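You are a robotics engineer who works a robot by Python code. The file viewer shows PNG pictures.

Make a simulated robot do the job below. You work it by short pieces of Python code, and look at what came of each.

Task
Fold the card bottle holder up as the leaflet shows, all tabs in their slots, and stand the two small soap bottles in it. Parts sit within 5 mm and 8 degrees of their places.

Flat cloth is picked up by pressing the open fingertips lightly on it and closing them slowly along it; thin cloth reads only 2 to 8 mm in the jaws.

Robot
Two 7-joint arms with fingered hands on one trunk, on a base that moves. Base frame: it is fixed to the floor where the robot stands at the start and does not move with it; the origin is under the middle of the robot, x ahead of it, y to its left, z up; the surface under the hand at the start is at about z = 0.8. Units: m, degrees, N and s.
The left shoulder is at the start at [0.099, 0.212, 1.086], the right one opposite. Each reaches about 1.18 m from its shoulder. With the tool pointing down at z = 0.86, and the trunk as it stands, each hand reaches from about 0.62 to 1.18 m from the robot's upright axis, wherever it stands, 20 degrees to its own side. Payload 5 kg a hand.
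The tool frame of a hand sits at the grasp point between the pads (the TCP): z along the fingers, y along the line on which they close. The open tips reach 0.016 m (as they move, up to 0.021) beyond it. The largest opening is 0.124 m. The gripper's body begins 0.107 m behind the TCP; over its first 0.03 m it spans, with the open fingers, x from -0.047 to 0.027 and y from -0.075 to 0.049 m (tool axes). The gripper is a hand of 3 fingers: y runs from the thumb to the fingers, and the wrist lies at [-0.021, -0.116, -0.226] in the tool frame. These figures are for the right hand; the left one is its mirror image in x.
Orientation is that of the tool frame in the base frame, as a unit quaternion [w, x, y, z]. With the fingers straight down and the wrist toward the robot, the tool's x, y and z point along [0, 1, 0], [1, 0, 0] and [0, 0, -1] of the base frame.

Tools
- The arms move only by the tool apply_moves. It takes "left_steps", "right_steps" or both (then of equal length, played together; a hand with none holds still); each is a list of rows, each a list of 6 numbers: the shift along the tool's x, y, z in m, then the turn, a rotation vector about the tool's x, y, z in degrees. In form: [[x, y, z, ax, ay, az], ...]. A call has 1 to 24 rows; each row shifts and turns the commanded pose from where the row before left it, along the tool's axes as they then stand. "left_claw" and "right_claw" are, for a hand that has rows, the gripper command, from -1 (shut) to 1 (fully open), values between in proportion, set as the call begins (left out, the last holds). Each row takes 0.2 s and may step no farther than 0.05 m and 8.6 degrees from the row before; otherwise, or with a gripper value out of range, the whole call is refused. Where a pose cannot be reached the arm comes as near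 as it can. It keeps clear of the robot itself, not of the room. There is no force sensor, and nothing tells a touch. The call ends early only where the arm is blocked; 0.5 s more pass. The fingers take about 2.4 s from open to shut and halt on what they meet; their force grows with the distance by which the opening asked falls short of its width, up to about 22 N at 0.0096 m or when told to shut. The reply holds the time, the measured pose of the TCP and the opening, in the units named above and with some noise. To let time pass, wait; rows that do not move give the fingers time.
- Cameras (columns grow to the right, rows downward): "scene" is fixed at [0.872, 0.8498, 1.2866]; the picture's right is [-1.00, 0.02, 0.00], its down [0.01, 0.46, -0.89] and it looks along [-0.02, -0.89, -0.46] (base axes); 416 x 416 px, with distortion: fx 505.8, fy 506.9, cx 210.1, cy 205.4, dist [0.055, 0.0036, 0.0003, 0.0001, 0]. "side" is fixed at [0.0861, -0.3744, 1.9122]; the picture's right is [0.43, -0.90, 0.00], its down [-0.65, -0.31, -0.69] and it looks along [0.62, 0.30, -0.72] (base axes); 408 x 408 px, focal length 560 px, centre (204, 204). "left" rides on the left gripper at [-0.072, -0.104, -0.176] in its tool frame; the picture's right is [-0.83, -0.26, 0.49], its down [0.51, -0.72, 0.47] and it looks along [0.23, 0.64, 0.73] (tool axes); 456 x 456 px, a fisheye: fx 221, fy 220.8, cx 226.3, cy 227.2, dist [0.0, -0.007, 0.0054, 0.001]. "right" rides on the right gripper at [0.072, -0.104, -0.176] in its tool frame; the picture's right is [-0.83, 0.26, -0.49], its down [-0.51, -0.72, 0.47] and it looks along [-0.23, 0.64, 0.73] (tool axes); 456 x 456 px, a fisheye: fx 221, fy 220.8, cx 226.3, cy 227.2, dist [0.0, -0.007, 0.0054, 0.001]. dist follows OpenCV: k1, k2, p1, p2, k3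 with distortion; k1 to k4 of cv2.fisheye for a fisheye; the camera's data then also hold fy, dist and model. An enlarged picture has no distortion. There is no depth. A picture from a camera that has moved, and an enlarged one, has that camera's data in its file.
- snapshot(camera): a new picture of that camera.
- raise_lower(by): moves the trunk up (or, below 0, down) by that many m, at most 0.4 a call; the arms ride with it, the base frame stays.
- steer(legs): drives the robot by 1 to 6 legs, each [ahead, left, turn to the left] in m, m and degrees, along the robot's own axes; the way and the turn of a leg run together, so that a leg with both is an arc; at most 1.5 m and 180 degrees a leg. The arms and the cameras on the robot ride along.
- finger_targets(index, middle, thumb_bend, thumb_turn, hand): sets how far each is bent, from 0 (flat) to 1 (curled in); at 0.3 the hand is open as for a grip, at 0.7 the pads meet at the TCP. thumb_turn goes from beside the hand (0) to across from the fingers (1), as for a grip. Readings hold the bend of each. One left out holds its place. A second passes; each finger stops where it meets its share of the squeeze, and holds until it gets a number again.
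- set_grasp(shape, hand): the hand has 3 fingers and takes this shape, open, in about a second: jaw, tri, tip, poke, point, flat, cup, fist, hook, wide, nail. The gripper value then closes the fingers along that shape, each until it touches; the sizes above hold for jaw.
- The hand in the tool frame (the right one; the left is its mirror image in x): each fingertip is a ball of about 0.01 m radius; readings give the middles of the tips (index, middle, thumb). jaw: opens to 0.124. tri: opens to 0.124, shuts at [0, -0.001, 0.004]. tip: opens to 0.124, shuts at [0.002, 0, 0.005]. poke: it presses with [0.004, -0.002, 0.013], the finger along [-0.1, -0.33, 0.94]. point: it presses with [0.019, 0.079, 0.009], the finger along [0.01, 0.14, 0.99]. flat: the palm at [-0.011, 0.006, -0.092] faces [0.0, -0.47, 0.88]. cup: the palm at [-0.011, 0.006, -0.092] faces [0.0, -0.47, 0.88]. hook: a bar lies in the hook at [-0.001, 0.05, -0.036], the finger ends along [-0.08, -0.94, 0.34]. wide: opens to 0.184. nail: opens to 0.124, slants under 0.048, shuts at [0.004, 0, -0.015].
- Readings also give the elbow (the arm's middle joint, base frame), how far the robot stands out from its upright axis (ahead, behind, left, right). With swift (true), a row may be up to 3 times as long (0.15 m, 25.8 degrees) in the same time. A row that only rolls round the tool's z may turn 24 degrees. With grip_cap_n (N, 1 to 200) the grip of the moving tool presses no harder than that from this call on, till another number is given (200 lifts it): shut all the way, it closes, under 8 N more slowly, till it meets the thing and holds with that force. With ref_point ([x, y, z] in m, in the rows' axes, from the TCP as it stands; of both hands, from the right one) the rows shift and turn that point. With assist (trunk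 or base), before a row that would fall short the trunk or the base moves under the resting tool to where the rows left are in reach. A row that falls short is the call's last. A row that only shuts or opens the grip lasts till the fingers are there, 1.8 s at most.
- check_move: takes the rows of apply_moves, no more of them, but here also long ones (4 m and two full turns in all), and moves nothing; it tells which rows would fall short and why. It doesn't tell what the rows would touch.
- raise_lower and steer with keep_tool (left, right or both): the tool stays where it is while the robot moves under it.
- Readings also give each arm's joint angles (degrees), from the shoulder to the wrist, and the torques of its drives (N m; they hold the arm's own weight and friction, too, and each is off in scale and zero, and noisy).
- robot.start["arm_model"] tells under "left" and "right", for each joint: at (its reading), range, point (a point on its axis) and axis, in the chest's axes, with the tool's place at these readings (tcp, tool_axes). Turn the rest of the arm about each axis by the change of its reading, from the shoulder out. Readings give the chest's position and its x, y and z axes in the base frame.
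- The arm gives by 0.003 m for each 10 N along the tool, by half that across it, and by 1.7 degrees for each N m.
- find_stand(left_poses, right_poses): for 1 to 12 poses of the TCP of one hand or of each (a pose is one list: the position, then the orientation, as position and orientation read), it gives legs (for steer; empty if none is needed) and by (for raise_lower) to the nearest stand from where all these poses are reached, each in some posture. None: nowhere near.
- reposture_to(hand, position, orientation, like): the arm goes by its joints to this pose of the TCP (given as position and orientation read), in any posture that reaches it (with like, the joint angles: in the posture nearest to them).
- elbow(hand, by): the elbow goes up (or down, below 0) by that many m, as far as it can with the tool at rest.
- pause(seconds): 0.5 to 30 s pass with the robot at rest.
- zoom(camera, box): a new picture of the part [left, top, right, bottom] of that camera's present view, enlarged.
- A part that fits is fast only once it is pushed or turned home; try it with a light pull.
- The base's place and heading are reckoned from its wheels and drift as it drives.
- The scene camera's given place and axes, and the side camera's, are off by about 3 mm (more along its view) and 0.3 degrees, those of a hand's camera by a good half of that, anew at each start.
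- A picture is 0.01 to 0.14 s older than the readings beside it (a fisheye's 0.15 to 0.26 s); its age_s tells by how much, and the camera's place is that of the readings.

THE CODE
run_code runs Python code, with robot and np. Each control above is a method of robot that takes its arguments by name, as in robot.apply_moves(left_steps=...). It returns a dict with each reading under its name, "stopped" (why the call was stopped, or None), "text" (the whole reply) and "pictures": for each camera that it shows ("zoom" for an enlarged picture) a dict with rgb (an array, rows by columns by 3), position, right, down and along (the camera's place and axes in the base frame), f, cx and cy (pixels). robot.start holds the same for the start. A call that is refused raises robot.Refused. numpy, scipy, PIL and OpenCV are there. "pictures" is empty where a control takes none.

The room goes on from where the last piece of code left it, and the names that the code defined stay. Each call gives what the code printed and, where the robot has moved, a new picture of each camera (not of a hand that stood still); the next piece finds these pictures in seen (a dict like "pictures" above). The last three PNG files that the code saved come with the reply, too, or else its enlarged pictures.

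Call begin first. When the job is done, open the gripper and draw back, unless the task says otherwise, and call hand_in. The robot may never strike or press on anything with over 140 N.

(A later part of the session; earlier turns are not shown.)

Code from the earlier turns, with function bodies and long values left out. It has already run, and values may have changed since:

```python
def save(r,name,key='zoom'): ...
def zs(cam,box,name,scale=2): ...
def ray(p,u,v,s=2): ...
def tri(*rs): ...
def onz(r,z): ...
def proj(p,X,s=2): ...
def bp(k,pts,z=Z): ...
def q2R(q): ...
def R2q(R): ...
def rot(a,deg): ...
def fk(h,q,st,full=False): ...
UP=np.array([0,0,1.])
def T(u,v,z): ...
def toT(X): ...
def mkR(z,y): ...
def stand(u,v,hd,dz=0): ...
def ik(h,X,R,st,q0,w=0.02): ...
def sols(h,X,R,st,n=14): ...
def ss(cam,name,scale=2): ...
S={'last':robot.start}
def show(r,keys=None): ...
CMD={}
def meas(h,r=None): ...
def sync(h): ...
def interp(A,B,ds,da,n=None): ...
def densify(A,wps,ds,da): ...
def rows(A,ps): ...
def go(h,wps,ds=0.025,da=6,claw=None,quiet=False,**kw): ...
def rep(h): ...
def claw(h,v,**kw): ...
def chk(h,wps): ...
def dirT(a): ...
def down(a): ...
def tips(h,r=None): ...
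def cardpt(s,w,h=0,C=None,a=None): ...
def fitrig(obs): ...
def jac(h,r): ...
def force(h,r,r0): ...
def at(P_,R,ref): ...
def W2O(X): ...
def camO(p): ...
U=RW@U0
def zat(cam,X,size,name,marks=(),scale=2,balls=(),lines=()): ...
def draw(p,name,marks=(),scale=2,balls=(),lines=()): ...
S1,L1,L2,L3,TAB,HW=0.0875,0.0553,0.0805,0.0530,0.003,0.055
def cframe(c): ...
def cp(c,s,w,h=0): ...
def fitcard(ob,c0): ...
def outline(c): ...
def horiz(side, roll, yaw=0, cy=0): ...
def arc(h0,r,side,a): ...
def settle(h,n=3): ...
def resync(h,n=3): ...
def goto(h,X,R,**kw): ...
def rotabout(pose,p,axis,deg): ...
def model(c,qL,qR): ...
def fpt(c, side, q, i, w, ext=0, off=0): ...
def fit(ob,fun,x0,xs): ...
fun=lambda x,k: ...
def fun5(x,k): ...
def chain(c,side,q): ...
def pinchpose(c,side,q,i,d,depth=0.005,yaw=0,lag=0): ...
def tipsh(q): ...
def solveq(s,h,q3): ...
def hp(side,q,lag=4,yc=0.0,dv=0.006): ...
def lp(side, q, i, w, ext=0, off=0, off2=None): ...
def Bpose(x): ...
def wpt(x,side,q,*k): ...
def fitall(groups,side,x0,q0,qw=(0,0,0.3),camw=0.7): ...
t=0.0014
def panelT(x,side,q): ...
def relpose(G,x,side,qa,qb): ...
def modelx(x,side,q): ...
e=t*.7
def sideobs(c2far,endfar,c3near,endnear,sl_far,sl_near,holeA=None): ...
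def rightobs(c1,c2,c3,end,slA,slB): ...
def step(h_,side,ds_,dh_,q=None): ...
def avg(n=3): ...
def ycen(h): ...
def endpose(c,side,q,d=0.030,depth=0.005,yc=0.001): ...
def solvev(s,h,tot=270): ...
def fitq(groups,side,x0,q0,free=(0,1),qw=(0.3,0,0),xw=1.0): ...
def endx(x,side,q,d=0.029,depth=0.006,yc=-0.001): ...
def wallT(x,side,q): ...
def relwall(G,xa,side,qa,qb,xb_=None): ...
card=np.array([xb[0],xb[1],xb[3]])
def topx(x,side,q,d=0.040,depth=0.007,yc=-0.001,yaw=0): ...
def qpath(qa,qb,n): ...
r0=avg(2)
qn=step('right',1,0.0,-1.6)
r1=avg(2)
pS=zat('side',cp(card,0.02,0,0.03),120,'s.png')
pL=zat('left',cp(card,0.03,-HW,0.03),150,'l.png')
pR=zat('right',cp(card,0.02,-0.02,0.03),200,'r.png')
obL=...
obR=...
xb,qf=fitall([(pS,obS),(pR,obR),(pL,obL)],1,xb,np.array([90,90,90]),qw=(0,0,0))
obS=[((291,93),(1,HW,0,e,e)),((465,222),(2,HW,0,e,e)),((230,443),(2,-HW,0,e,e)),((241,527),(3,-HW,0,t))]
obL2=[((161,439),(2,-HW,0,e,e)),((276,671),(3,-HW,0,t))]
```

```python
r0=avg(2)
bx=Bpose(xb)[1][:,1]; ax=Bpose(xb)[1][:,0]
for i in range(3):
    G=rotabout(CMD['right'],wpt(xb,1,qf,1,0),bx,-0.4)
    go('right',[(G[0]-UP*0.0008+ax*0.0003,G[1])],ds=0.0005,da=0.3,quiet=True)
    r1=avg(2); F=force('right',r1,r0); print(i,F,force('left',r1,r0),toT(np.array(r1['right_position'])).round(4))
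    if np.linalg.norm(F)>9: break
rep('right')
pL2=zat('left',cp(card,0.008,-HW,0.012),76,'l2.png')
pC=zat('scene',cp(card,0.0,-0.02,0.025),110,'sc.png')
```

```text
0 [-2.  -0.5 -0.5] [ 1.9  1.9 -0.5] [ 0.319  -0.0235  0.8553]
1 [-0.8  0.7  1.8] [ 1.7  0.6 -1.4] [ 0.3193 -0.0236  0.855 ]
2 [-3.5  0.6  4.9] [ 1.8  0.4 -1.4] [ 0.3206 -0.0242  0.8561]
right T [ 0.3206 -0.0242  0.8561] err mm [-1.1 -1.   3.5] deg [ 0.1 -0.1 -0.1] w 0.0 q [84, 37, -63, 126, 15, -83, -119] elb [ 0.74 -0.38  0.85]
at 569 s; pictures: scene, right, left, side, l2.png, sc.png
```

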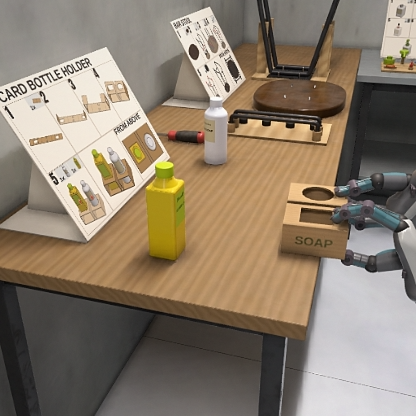

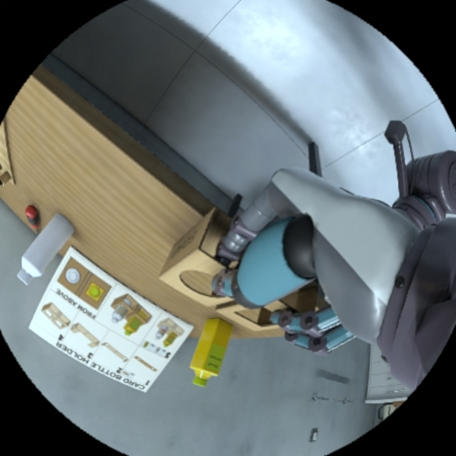

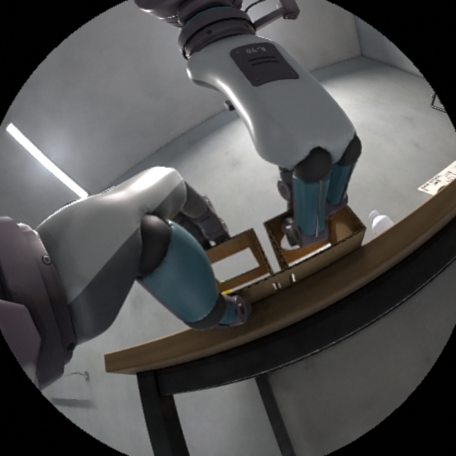

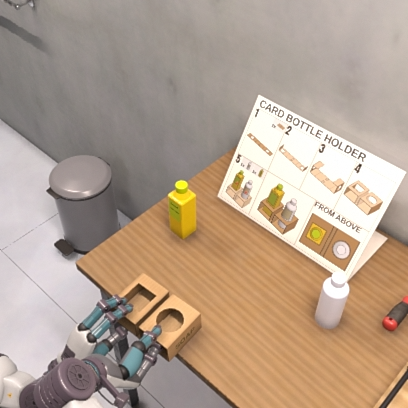

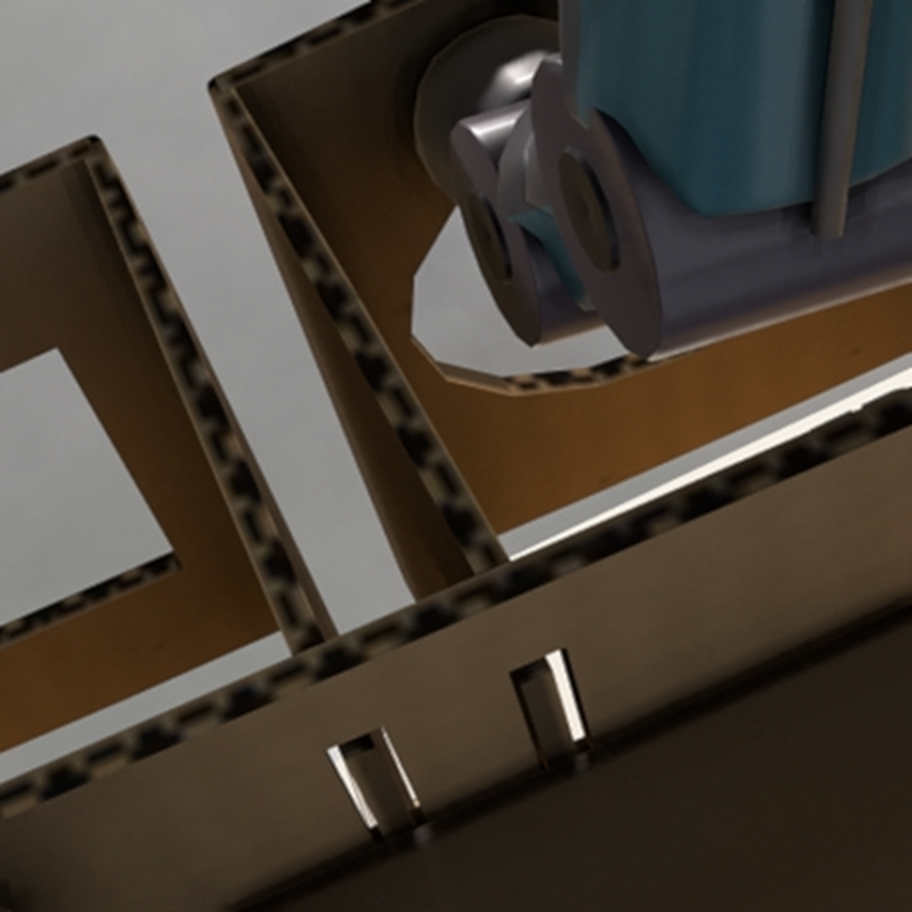

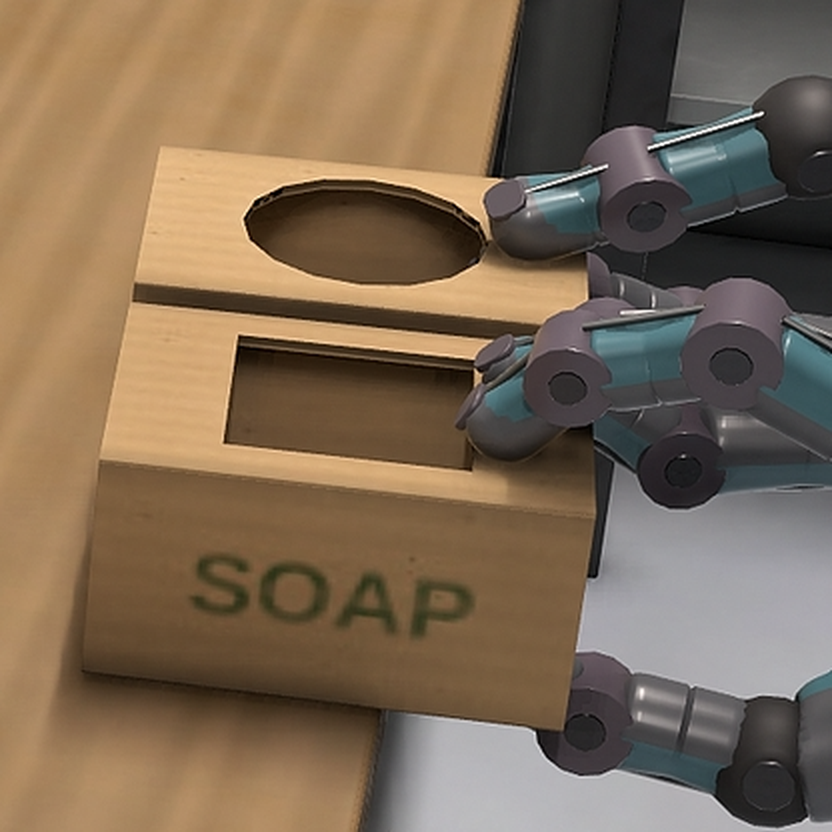

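```python
G=rotabout(CMD['right'],wpt(xb,1,qf,1,0),bx,0.6)
go('right',[(G[0]+UP*0.0012,G[1])],ds=0.0005,da=0.3)
robot.pause(seconds=30); robot.pause(seconds=30)
r1=avg(2); print(force('right',r1,r0))
claw('right',-0.92); claw('right',-0.82); claw('right',-0.72)
S['last']=robot.pause(seconds=2)
pL2=zat('left',cp(card,0.008,-HW,0.012),76,'l2.png')
pL=zat('left',cp(card,0.03,-HW,0.03),150,'l.png')
pC=zat('scene',cp(card,0.0,-0.02,0.025),110,'sc.png')
```

```text
right T [ 0.3204 -0.0245  0.8563] err mm [-1.2 -1.3  2.1] deg [-0.  -0.1 -0.2] w 0.0 q [84, 37, -63, 126, 15, -83, -119] elb [ 0.74 -0.38  0.85]
[-2.4 -0.8  3. ]
right w 0.0058 [0.7, 0.69, 0.68, 1.0] [[0.009, 0.0109, 0.0057], [-0.0152, 0.0117, 0.0061], [-0.0003, -0.0127, 0.0034]] None
right w 0.0126 [0.67, 0.67, 0.66, 1.0] [[0.0091, 0.0141, 0.0055], [-0.0161, 0.0148, 0.005], [0.0, -0.0167, 0.0027]] None
right w 0.0194 [0.65, 0.65, 0.64, 1.0] [[0.009, 0.0183, 0.0048], [-0.016, 0.0178, 0.0048], [-0.0007, -0.0186, 0.0037]] None
at 635 s; pictures: scene, right, left, side, l2.png, l.png, sc.png
```

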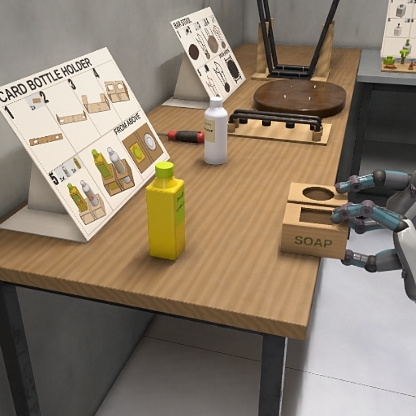

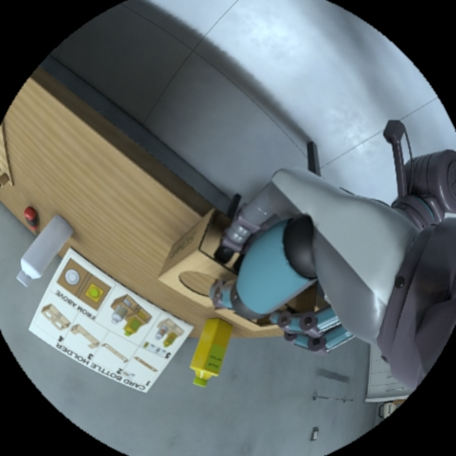

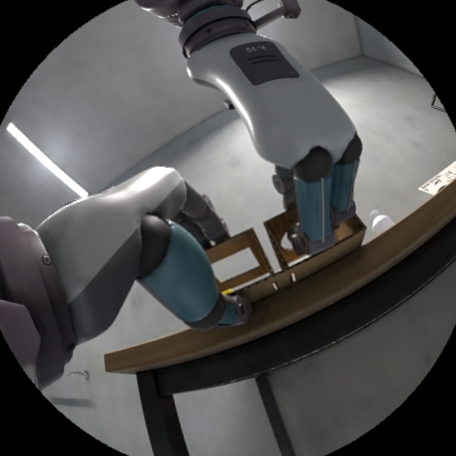

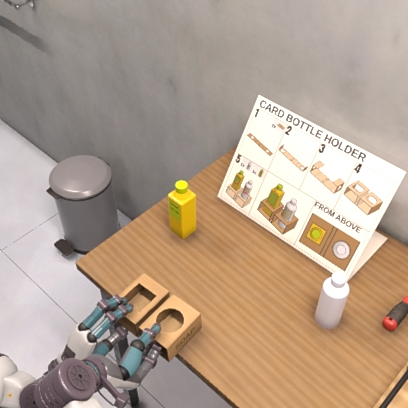

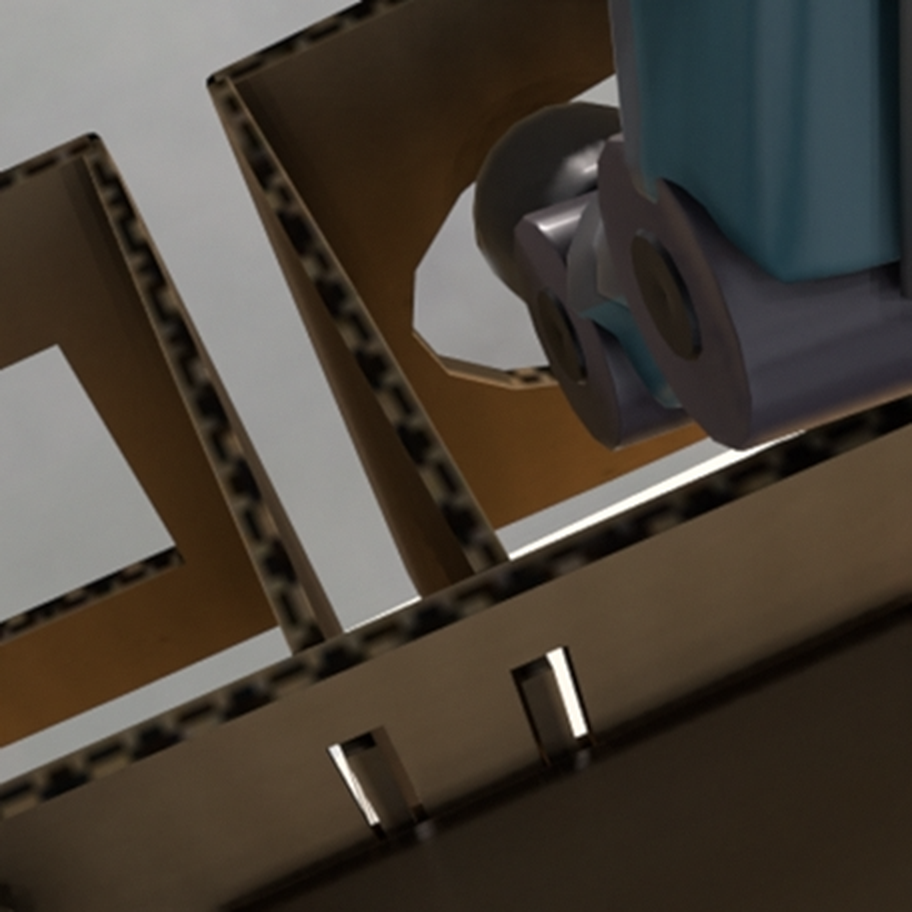

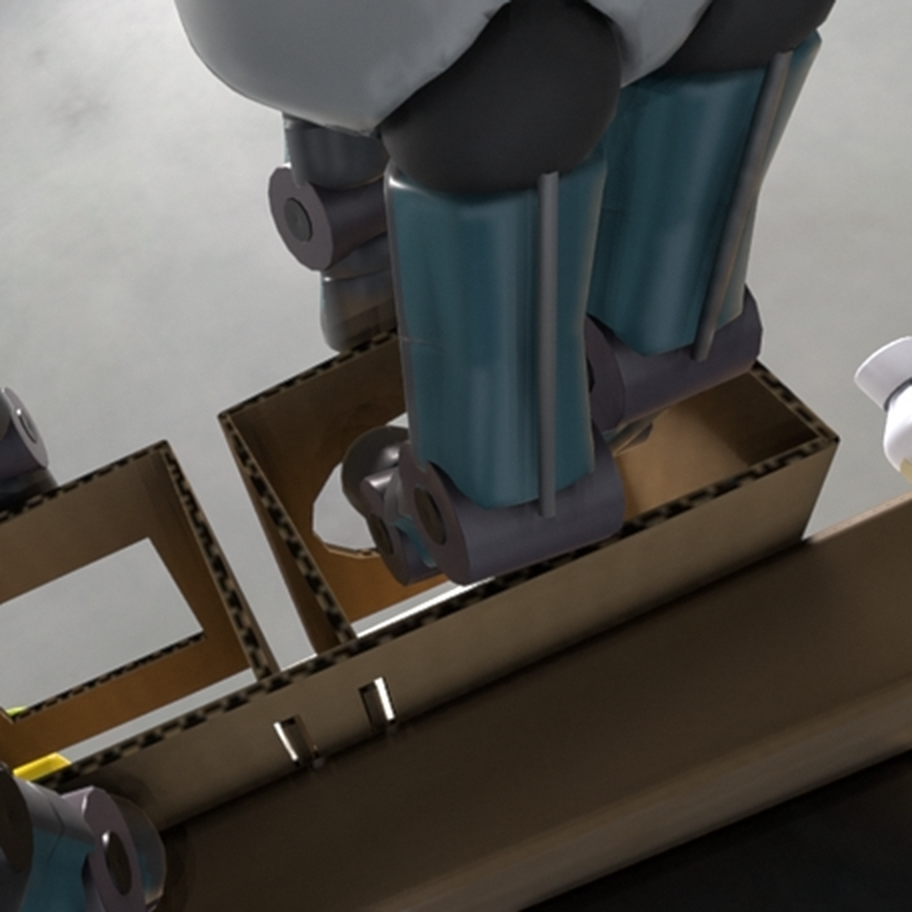

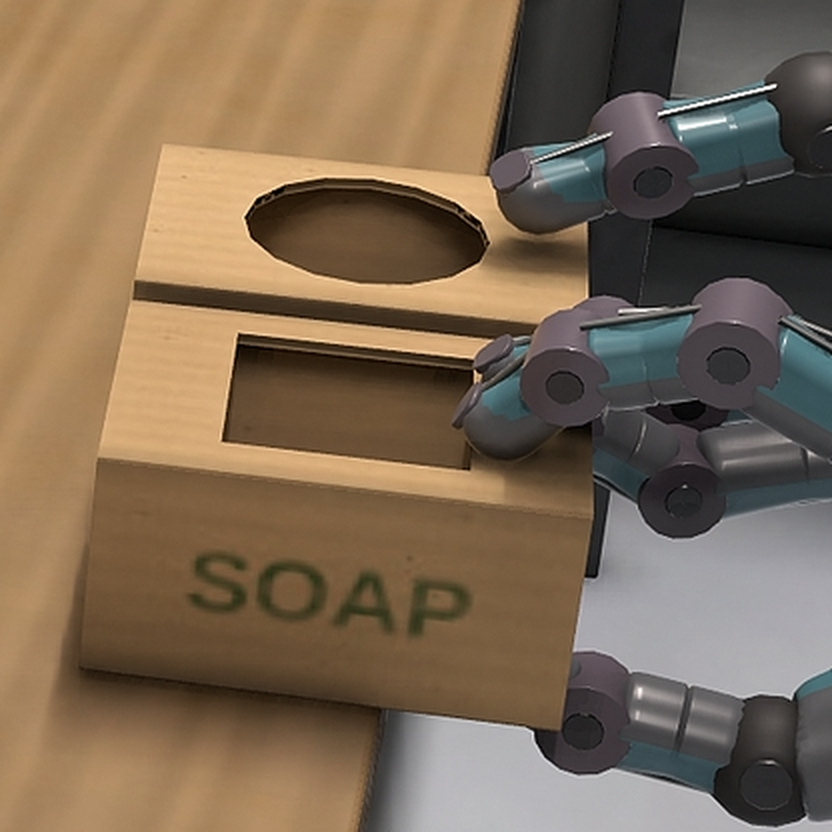

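```python
resync('right',2)
X,R=CMD['right']
bax=dirT(93.6)
w1=(X-bax*0.028,R); w2=(X-bax*0.04+dirT(card[2])*0.03+UP*0.01,R)
r=chk('right',[w1,w2])
print(robot.start['arm_model']['right']['joints'] if 'joints' in robot.start['arm_model']['right'] else robot.start['arm_model']['right'].keys())
```

```text
every row is in reach
right fingertips at the last pose, as now bent (base frame): [[0.557, -0.048, 0.847], [0.56, -0.023, 0.846], [0.556, -0.037, 0.883]]
dict_keys(['at', 'range', 'point', 'axis', 'slides', 'tcp', 'tool_axes'])
at 636 s; pictures: scene, side
```

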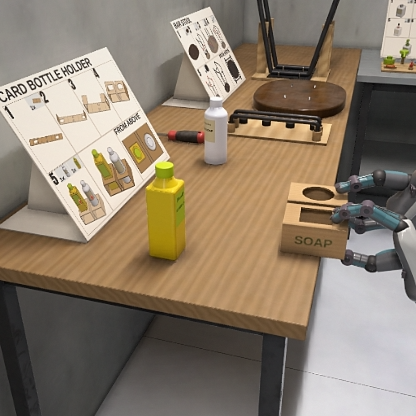

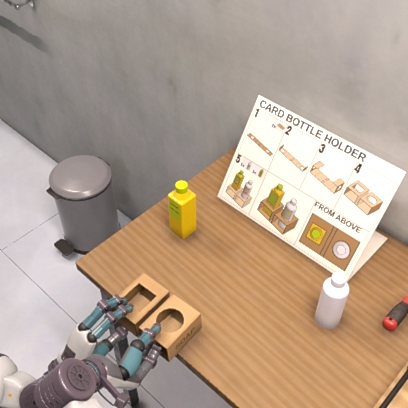

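```python
print(robot.start['arm_model']['right']['range'])
w1=(X-bax*0.033,R); w2=(X-bax*0.042+dirT(card[2])*0.03+UP*0.01,R)
go('right',[w1,w2],ds=0.006)
S['last']=robot.pause(seconds=1)
pL=zat('left',cp(card,0.03,-HW,0.03),150,'l.png')
pR=zat('right',cp(card,0.0,-0.02,0.03),200,'r.png')
pS=zat('side',cp(card,0.02,0,0.03),120,'s.png')
```

```text
[[-66.0, 170.0], [-23.0, 147.0], [-147.0, 147.0], [2.0, 144.0], [-164.0, 164.0], [-115.0, 115.0], [-172.0, 172.0]]
right T [ 0.353  -0.0631  0.865 ] err mm [0.1 0.9 0.3] deg [-0.1 -0.  -0. ] w 0.0195 q [81, 42, -61, 133, 16, -84, -118] elb [ 0.78 -0.41  0.86]
at 640 s; pictures: scene, right, side, l.png, r.png, s.png
```

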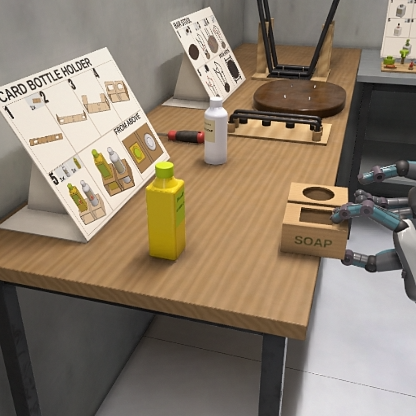

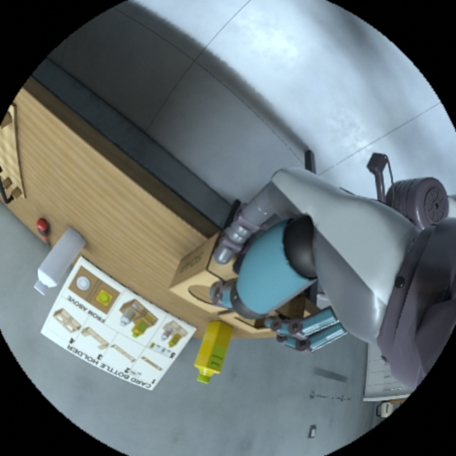

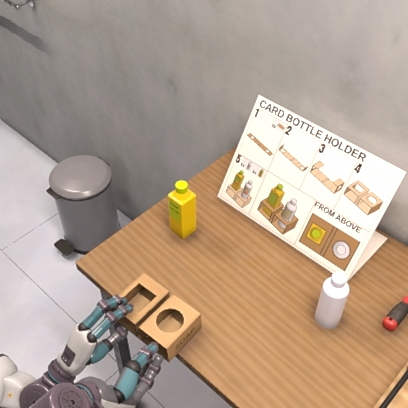

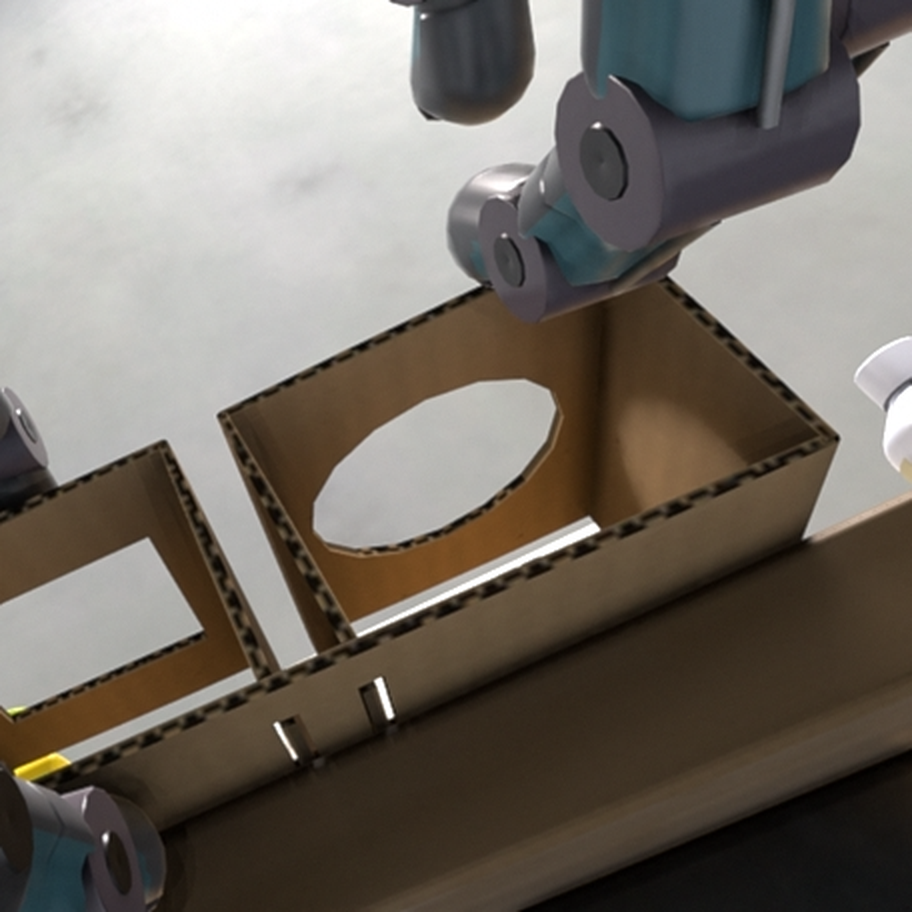

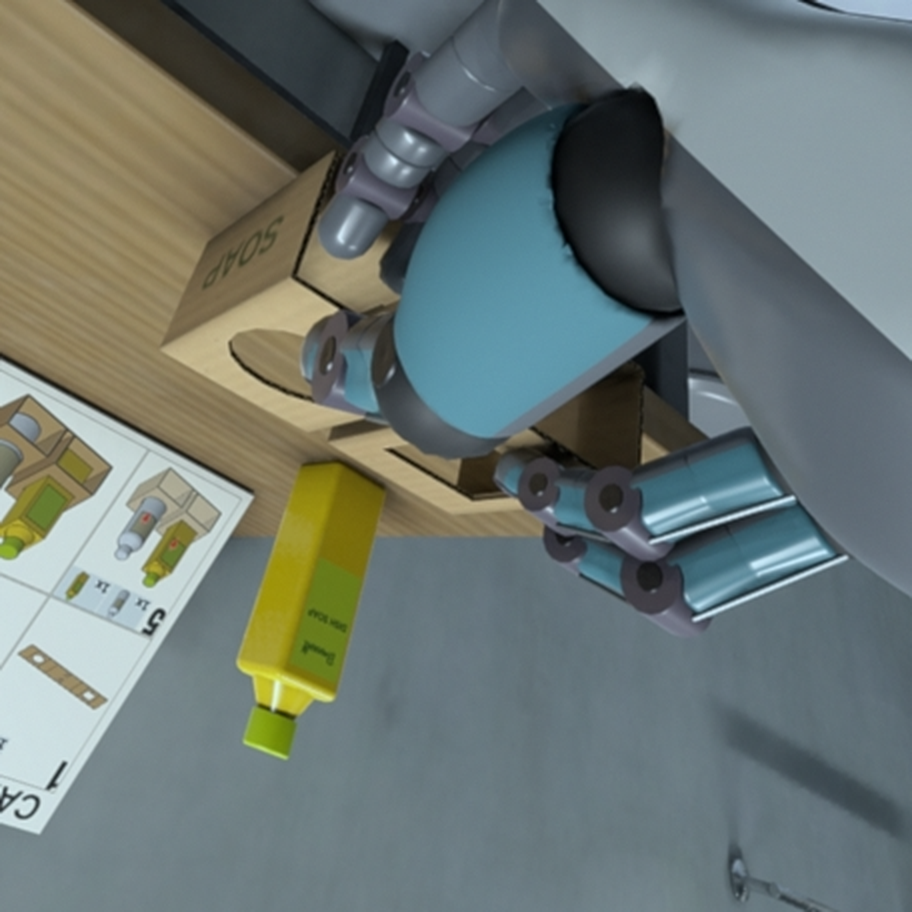

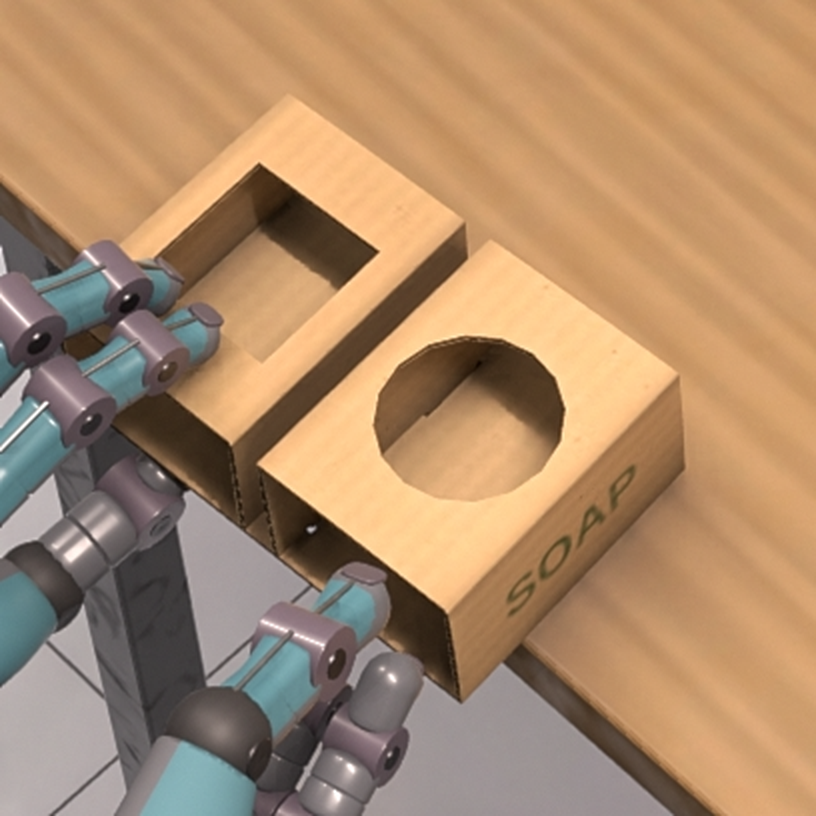

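```python
claw('left',-1,grip_cap_n=4)
claw('left',-0.08,grip_cap_n=200); claw('left',0.02); claw('left',0.2)
resync('left',2)
X,R=CMD['left']
go('left',[(X-bax*0.045,R)],ds=0.008)
S['last']=robot.pause(seconds=3)
pL=zat('left',cp(card,0.0,-HW,0.02),140,'l.png')
pC=zat('scene',cp(card,0.0,-0.02,0.025),110,'sc.png')
pS=zat('side',cp(card,0.0,0,0.03),120,'s.png')
```

```text
left w 0.0527 [0.54, 0.53, 0.54, 1.0] [[-0.0079, 0.0352, 0.005], [0.0147, 0.0364, 0.0046], [0.0003, -0.0384, 0.0043]] None
left w 0.0558 [0.52, 0.52, 0.52, 1.0] [[-0.0084, 0.037, 0.0053], [0.0149, 0.038, 0.0044], [-0.0013, -0.0401, 0.0043]] None
left w 0.0626 [0.5, 0.5, 0.49, 1.0] [[-0.0083, 0.0407, 0.0046], [0.0145, 0.0406, 0.0048], [-0.0005, -0.0422, 0.0046]] None
left w 0.0735 [0.46, 0.46, 0.46, 0.99] [[-0.0085, 0.046, 0.0045], [0.0151, 0.0466, 0.0049], [0.0003, -0.0482, 0.004]] None
left T [ 0.2292 -0.0711  0.8314] err mm [0.6 0.7 2.1] deg [-0.   0.   0.1] w 0.0741 q [57, 35, -61, 112, -96, -64, 110] elb [-0.19 -0.52  0.73]
at 649 s; pictures: scene, left, side, l.png, sc.png, s.png
```

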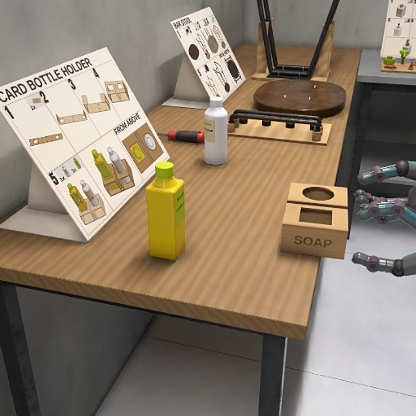

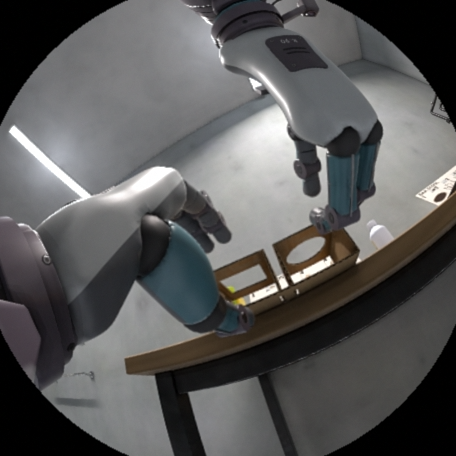

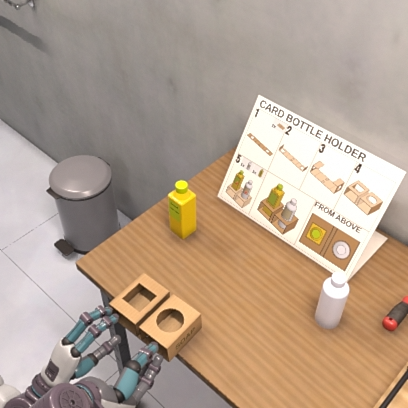

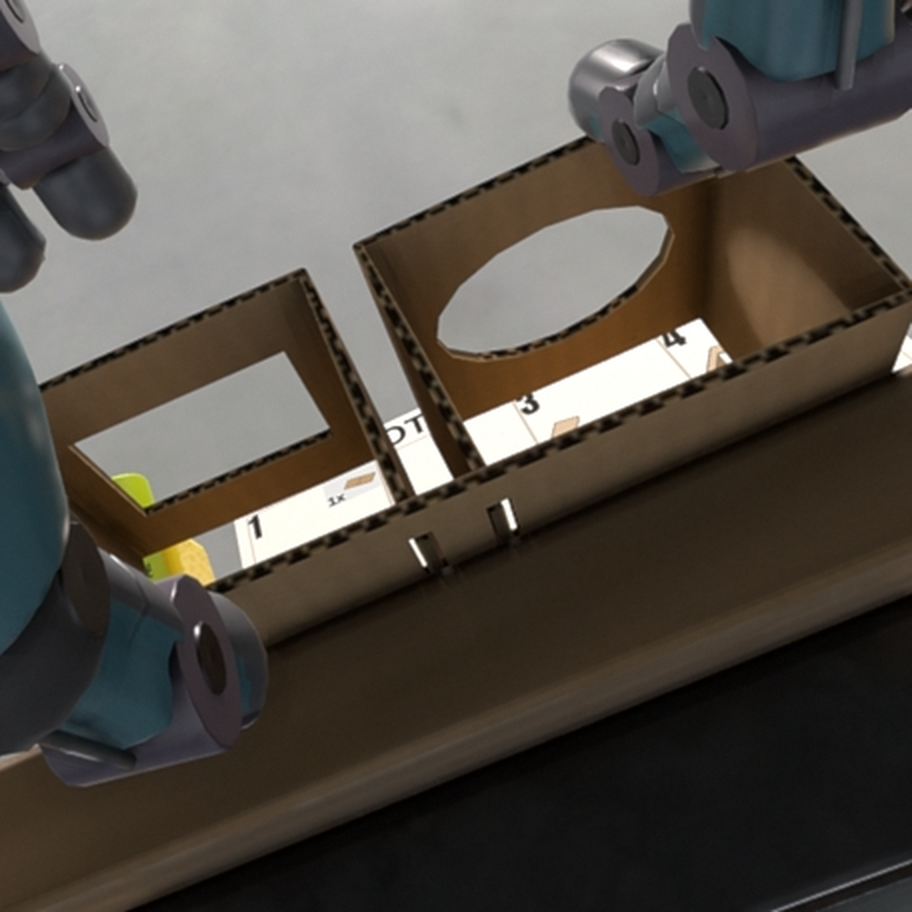

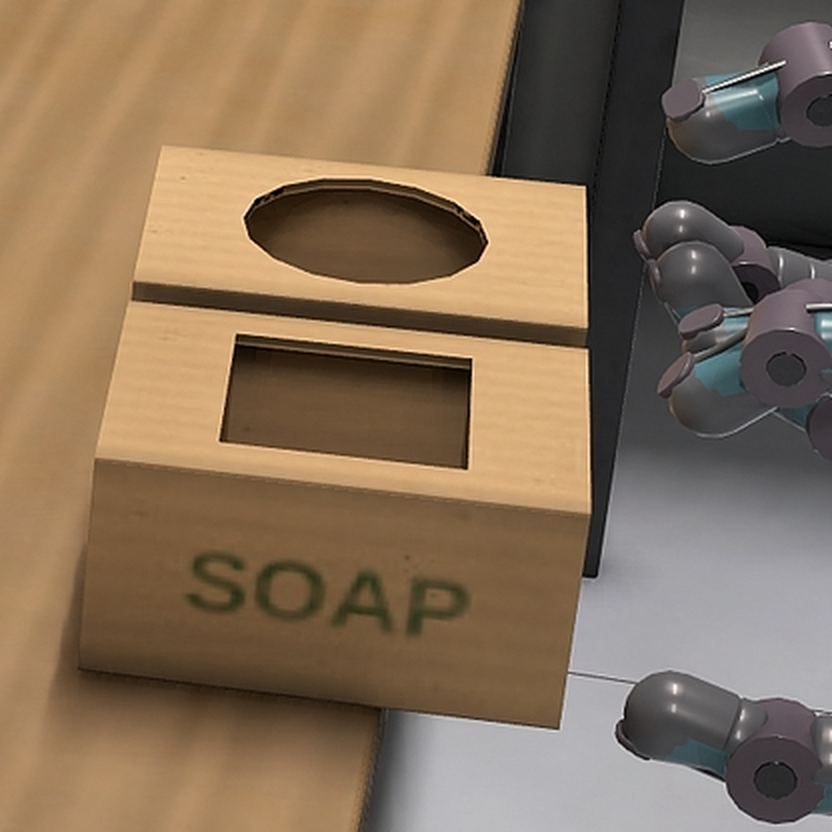

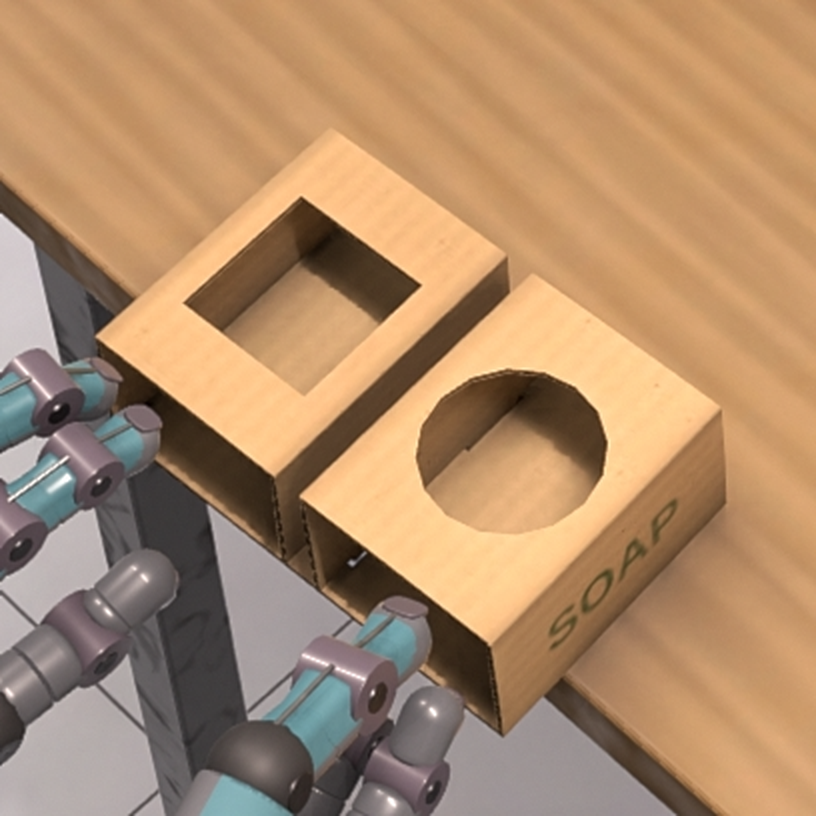

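```python
RL=CMD['left'][1]
pathL=[(T(0.12,-0.08,0.88),RL),(T(0.06,-0.06,1.02),horiz(-1,0,0,0)),(T(0.04,0.04,1.06),rot(U,-35)@horiz(-1,0,0,0)),(T(0.06,0.12,1.06),down(90))]
chk('left',pathL)
RR=CMD['right'][1]
pathR=[(T(0.45,-0.07,0.93),horiz(1,150,0,0)),(T(0.50,-0.03,1.02),horiz(1,90,0,0)),(T(0.48,0.04,1.04),rot(U,-45)@horiz(1,90,0,0)),(T(0.45,0.04,1.02),down(180)),(T(0.28,-0.06,0.95),down(189)),(T(0.275,-0.06,0.852),down(189)),(T(0.275,0.08,0.852),down(189))]
chk('right',pathR)
print(np.round(rot(U,-90)@horiz(1,90,0,0)-down(180),3))
```

```text
every row is in reach
left fingertips at the last pose, as now bent (base frame): [[0.859, 0.161, 1.057], [0.867, 0.183, 1.057], [0.772, 0.198, 1.058]]
every row is in reach
right fingertips at the last pose, as now bent (base frame): [[0.706, 0.01, 0.846], [0.731, 0.006, 0.846], [0.71, -0.028, 0.848]]
[[ 0. -0.  0.]
 [-0.  0. -0.]
 [-0. -0.  0.]]
at 649 s; pictures: scene, side
```

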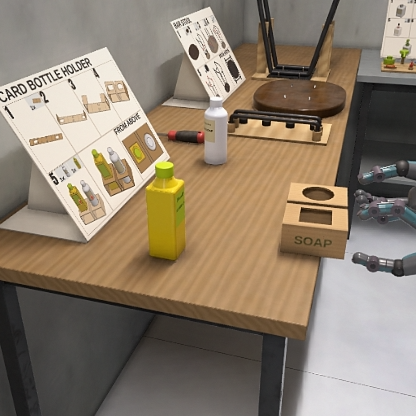

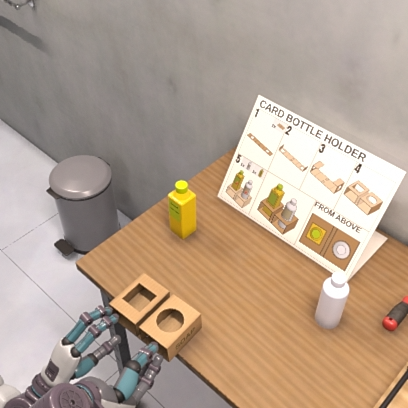

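```python
go('left',pathL,ds=0.03,da=7)
go('right',pathR[:4],ds=0.03,da=7)
```

```text
left T [0.0601 0.12   1.0623] err mm [ 0.1 -0.   2.3] deg [ 0.3  0.1 -0.1] w 0.0742 q [115, 37, -52, 87, 54, -94, 37] elb [-0.2  -0.29  1.06]
right T [0.4488 0.0413 1.0198] err mm [-1.2  1.3 -0.2] deg [ 0.1  0.1 -0. ] w 0.0195 q [109, 32, -41, 76, 95, -102, -49] elb [ 0.72 -0.29  1.02]
at 660 s; pictures: scene, right, left, side
```

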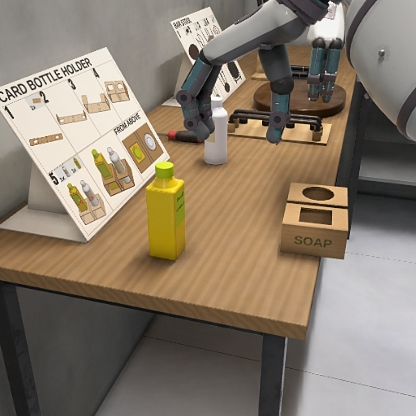

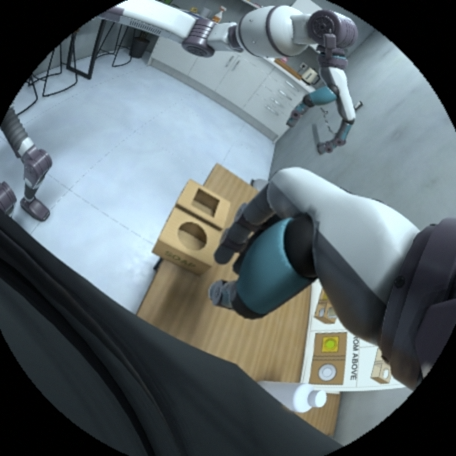

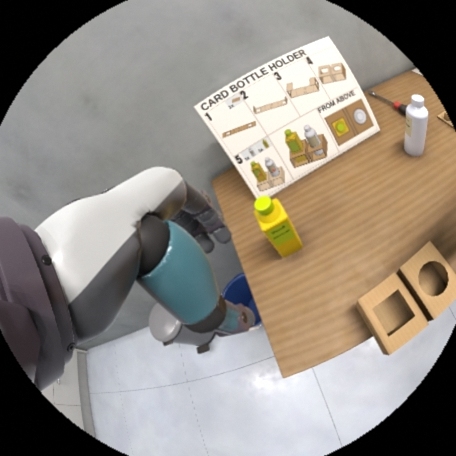

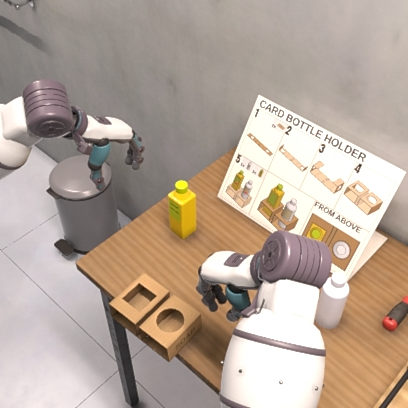

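```python
Rp=down(188)
wp=[(T(0.33,-0.05,0.98),Rp),(T(0.277,-0.082,0.93),Rp),(T(0.277,-0.082,0.851),Rp),(T(0.277,0.065,0.851),Rp)]
r=chk('right',wp)
claw('right',0.65)
if 'every row is in reach' in r['text']:
    go('right',wp[:2],ds=0.025)
    go('right',wp[2:3],ds=0.015)
    print([toT(b).round(3) for b in tips('right')])
    pC=zat('scene',cp(card,0.0,-0.05,0.04),140,'sc.png')
    pL=zat('left',cp(card,0.0,-0.05,0.04),150,'l.png')
```

```text
every row is in reach
right fingertips at the last pose, as now bent (base frame): [[0.692, 0.014, 0.846], [0.716, 0.009, 0.846], [0.695, -0.025, 0.848]]
right w 0.1002 [0.37, 0.37, 0.38, 0.99] [[0.0087, 0.0594, 0.0046], [-0.0153, 0.0609, 0.0045], [-0.0004, -0.0624, 0.0026]] None
right T [ 0.2755 -0.0803  0.9294] err mm [-1.5  1.7 -0.6] deg [ 0.1 -0.2 -0. ] w 0.1002 q [98, 28, -46, 98, 92, -93, -36] elb [ 0.68 -0.29  0.93]
right T [ 0.2766 -0.0831  0.8507] err mm [-0.4 -1.1 -0.3] deg [-0.  -0.1 -0.1] w 0.1002 q [92, 29, -47, 99, 88, -89, -40] elb [ 0.69 -0.32  0.89]
[array([ 0.219, -0.1  ,  0.846]), array([ 0.214, -0.076,  0.846]), array([ 0.338, -0.074,  0.848])]
at 666 s; pictures: scene, right, side, sc.png, l.png
```

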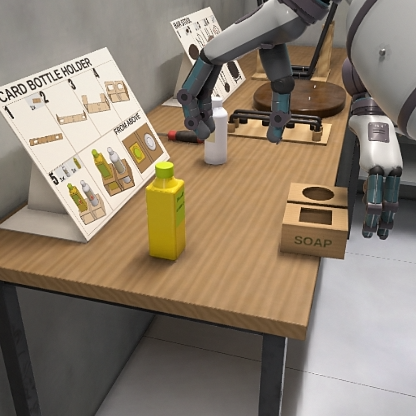

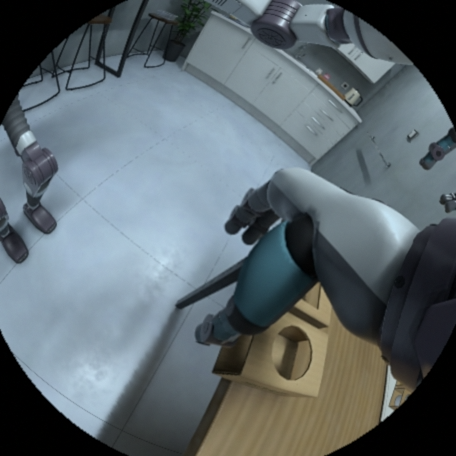

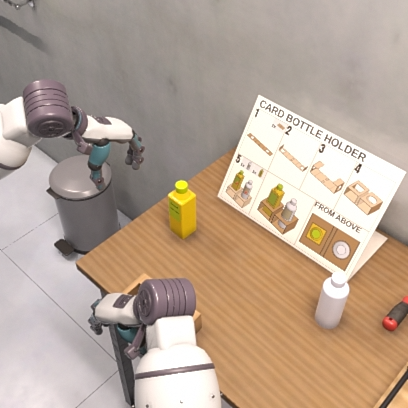

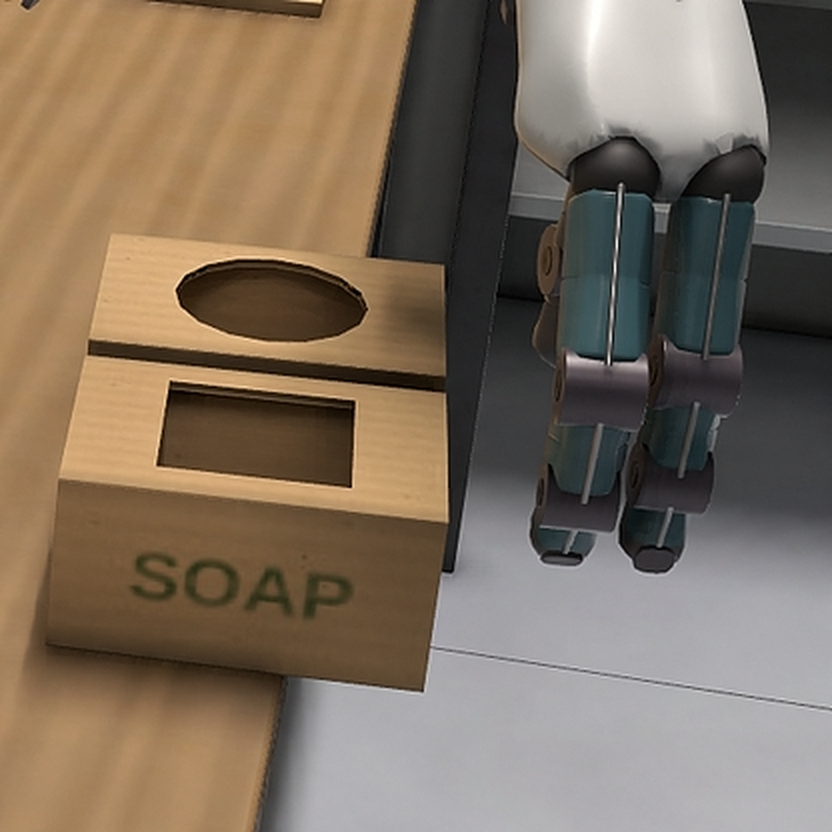

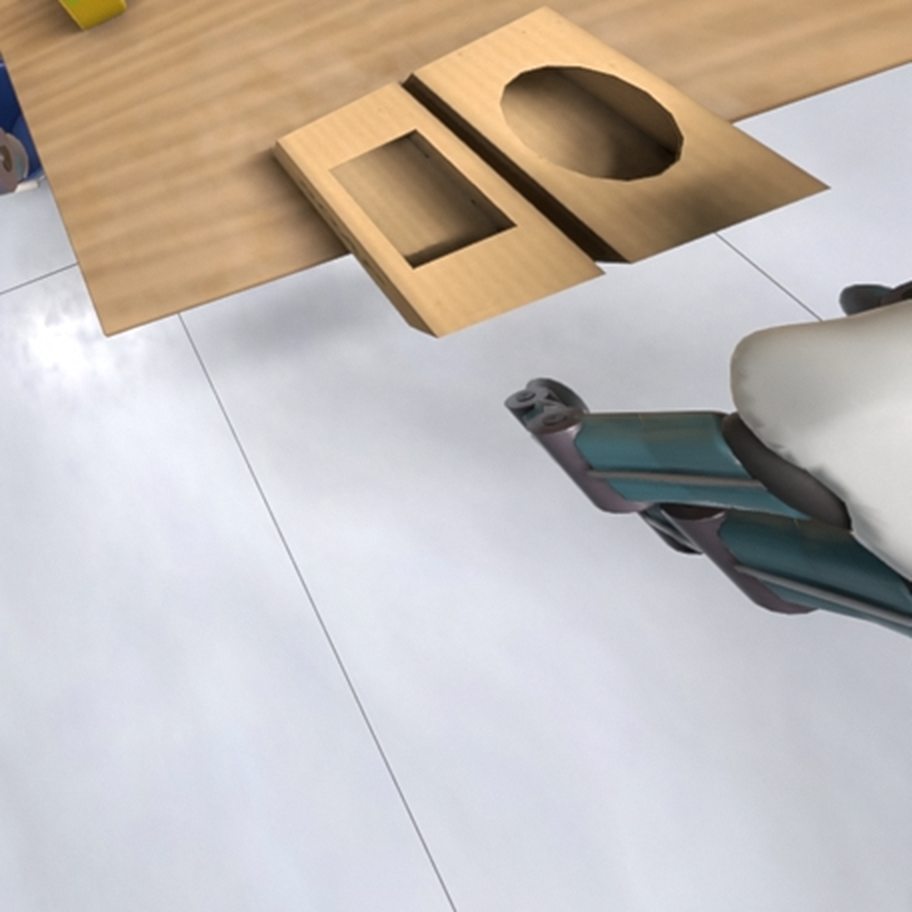

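```python
go('right',[(T(0.274,-0.06,0.851),Rp)],ds=0.006,quiet=True)
go('right',[(T(0.274,-0.025,0.851),Rp)],ds=0.002)
pC=zat('scene',cp(card,0.0,-0.0,0.04),140,'sc.png')
pL=zat('left',cp(card,0.0,-0.0,0.04),170,'l.png')
```

```text
right T [ 0.2733 -0.0257  0.851 ] err mm [-0.7 -0.7  0. ] deg [-0.1  0.  -0.1] w 0.1002 q [96, 25, -48, 88, 88, -90, -46] elb [ 0.66 -0.29  0.91]
at 671 s; pictures: scene, right, side, sc.png, l.png
```

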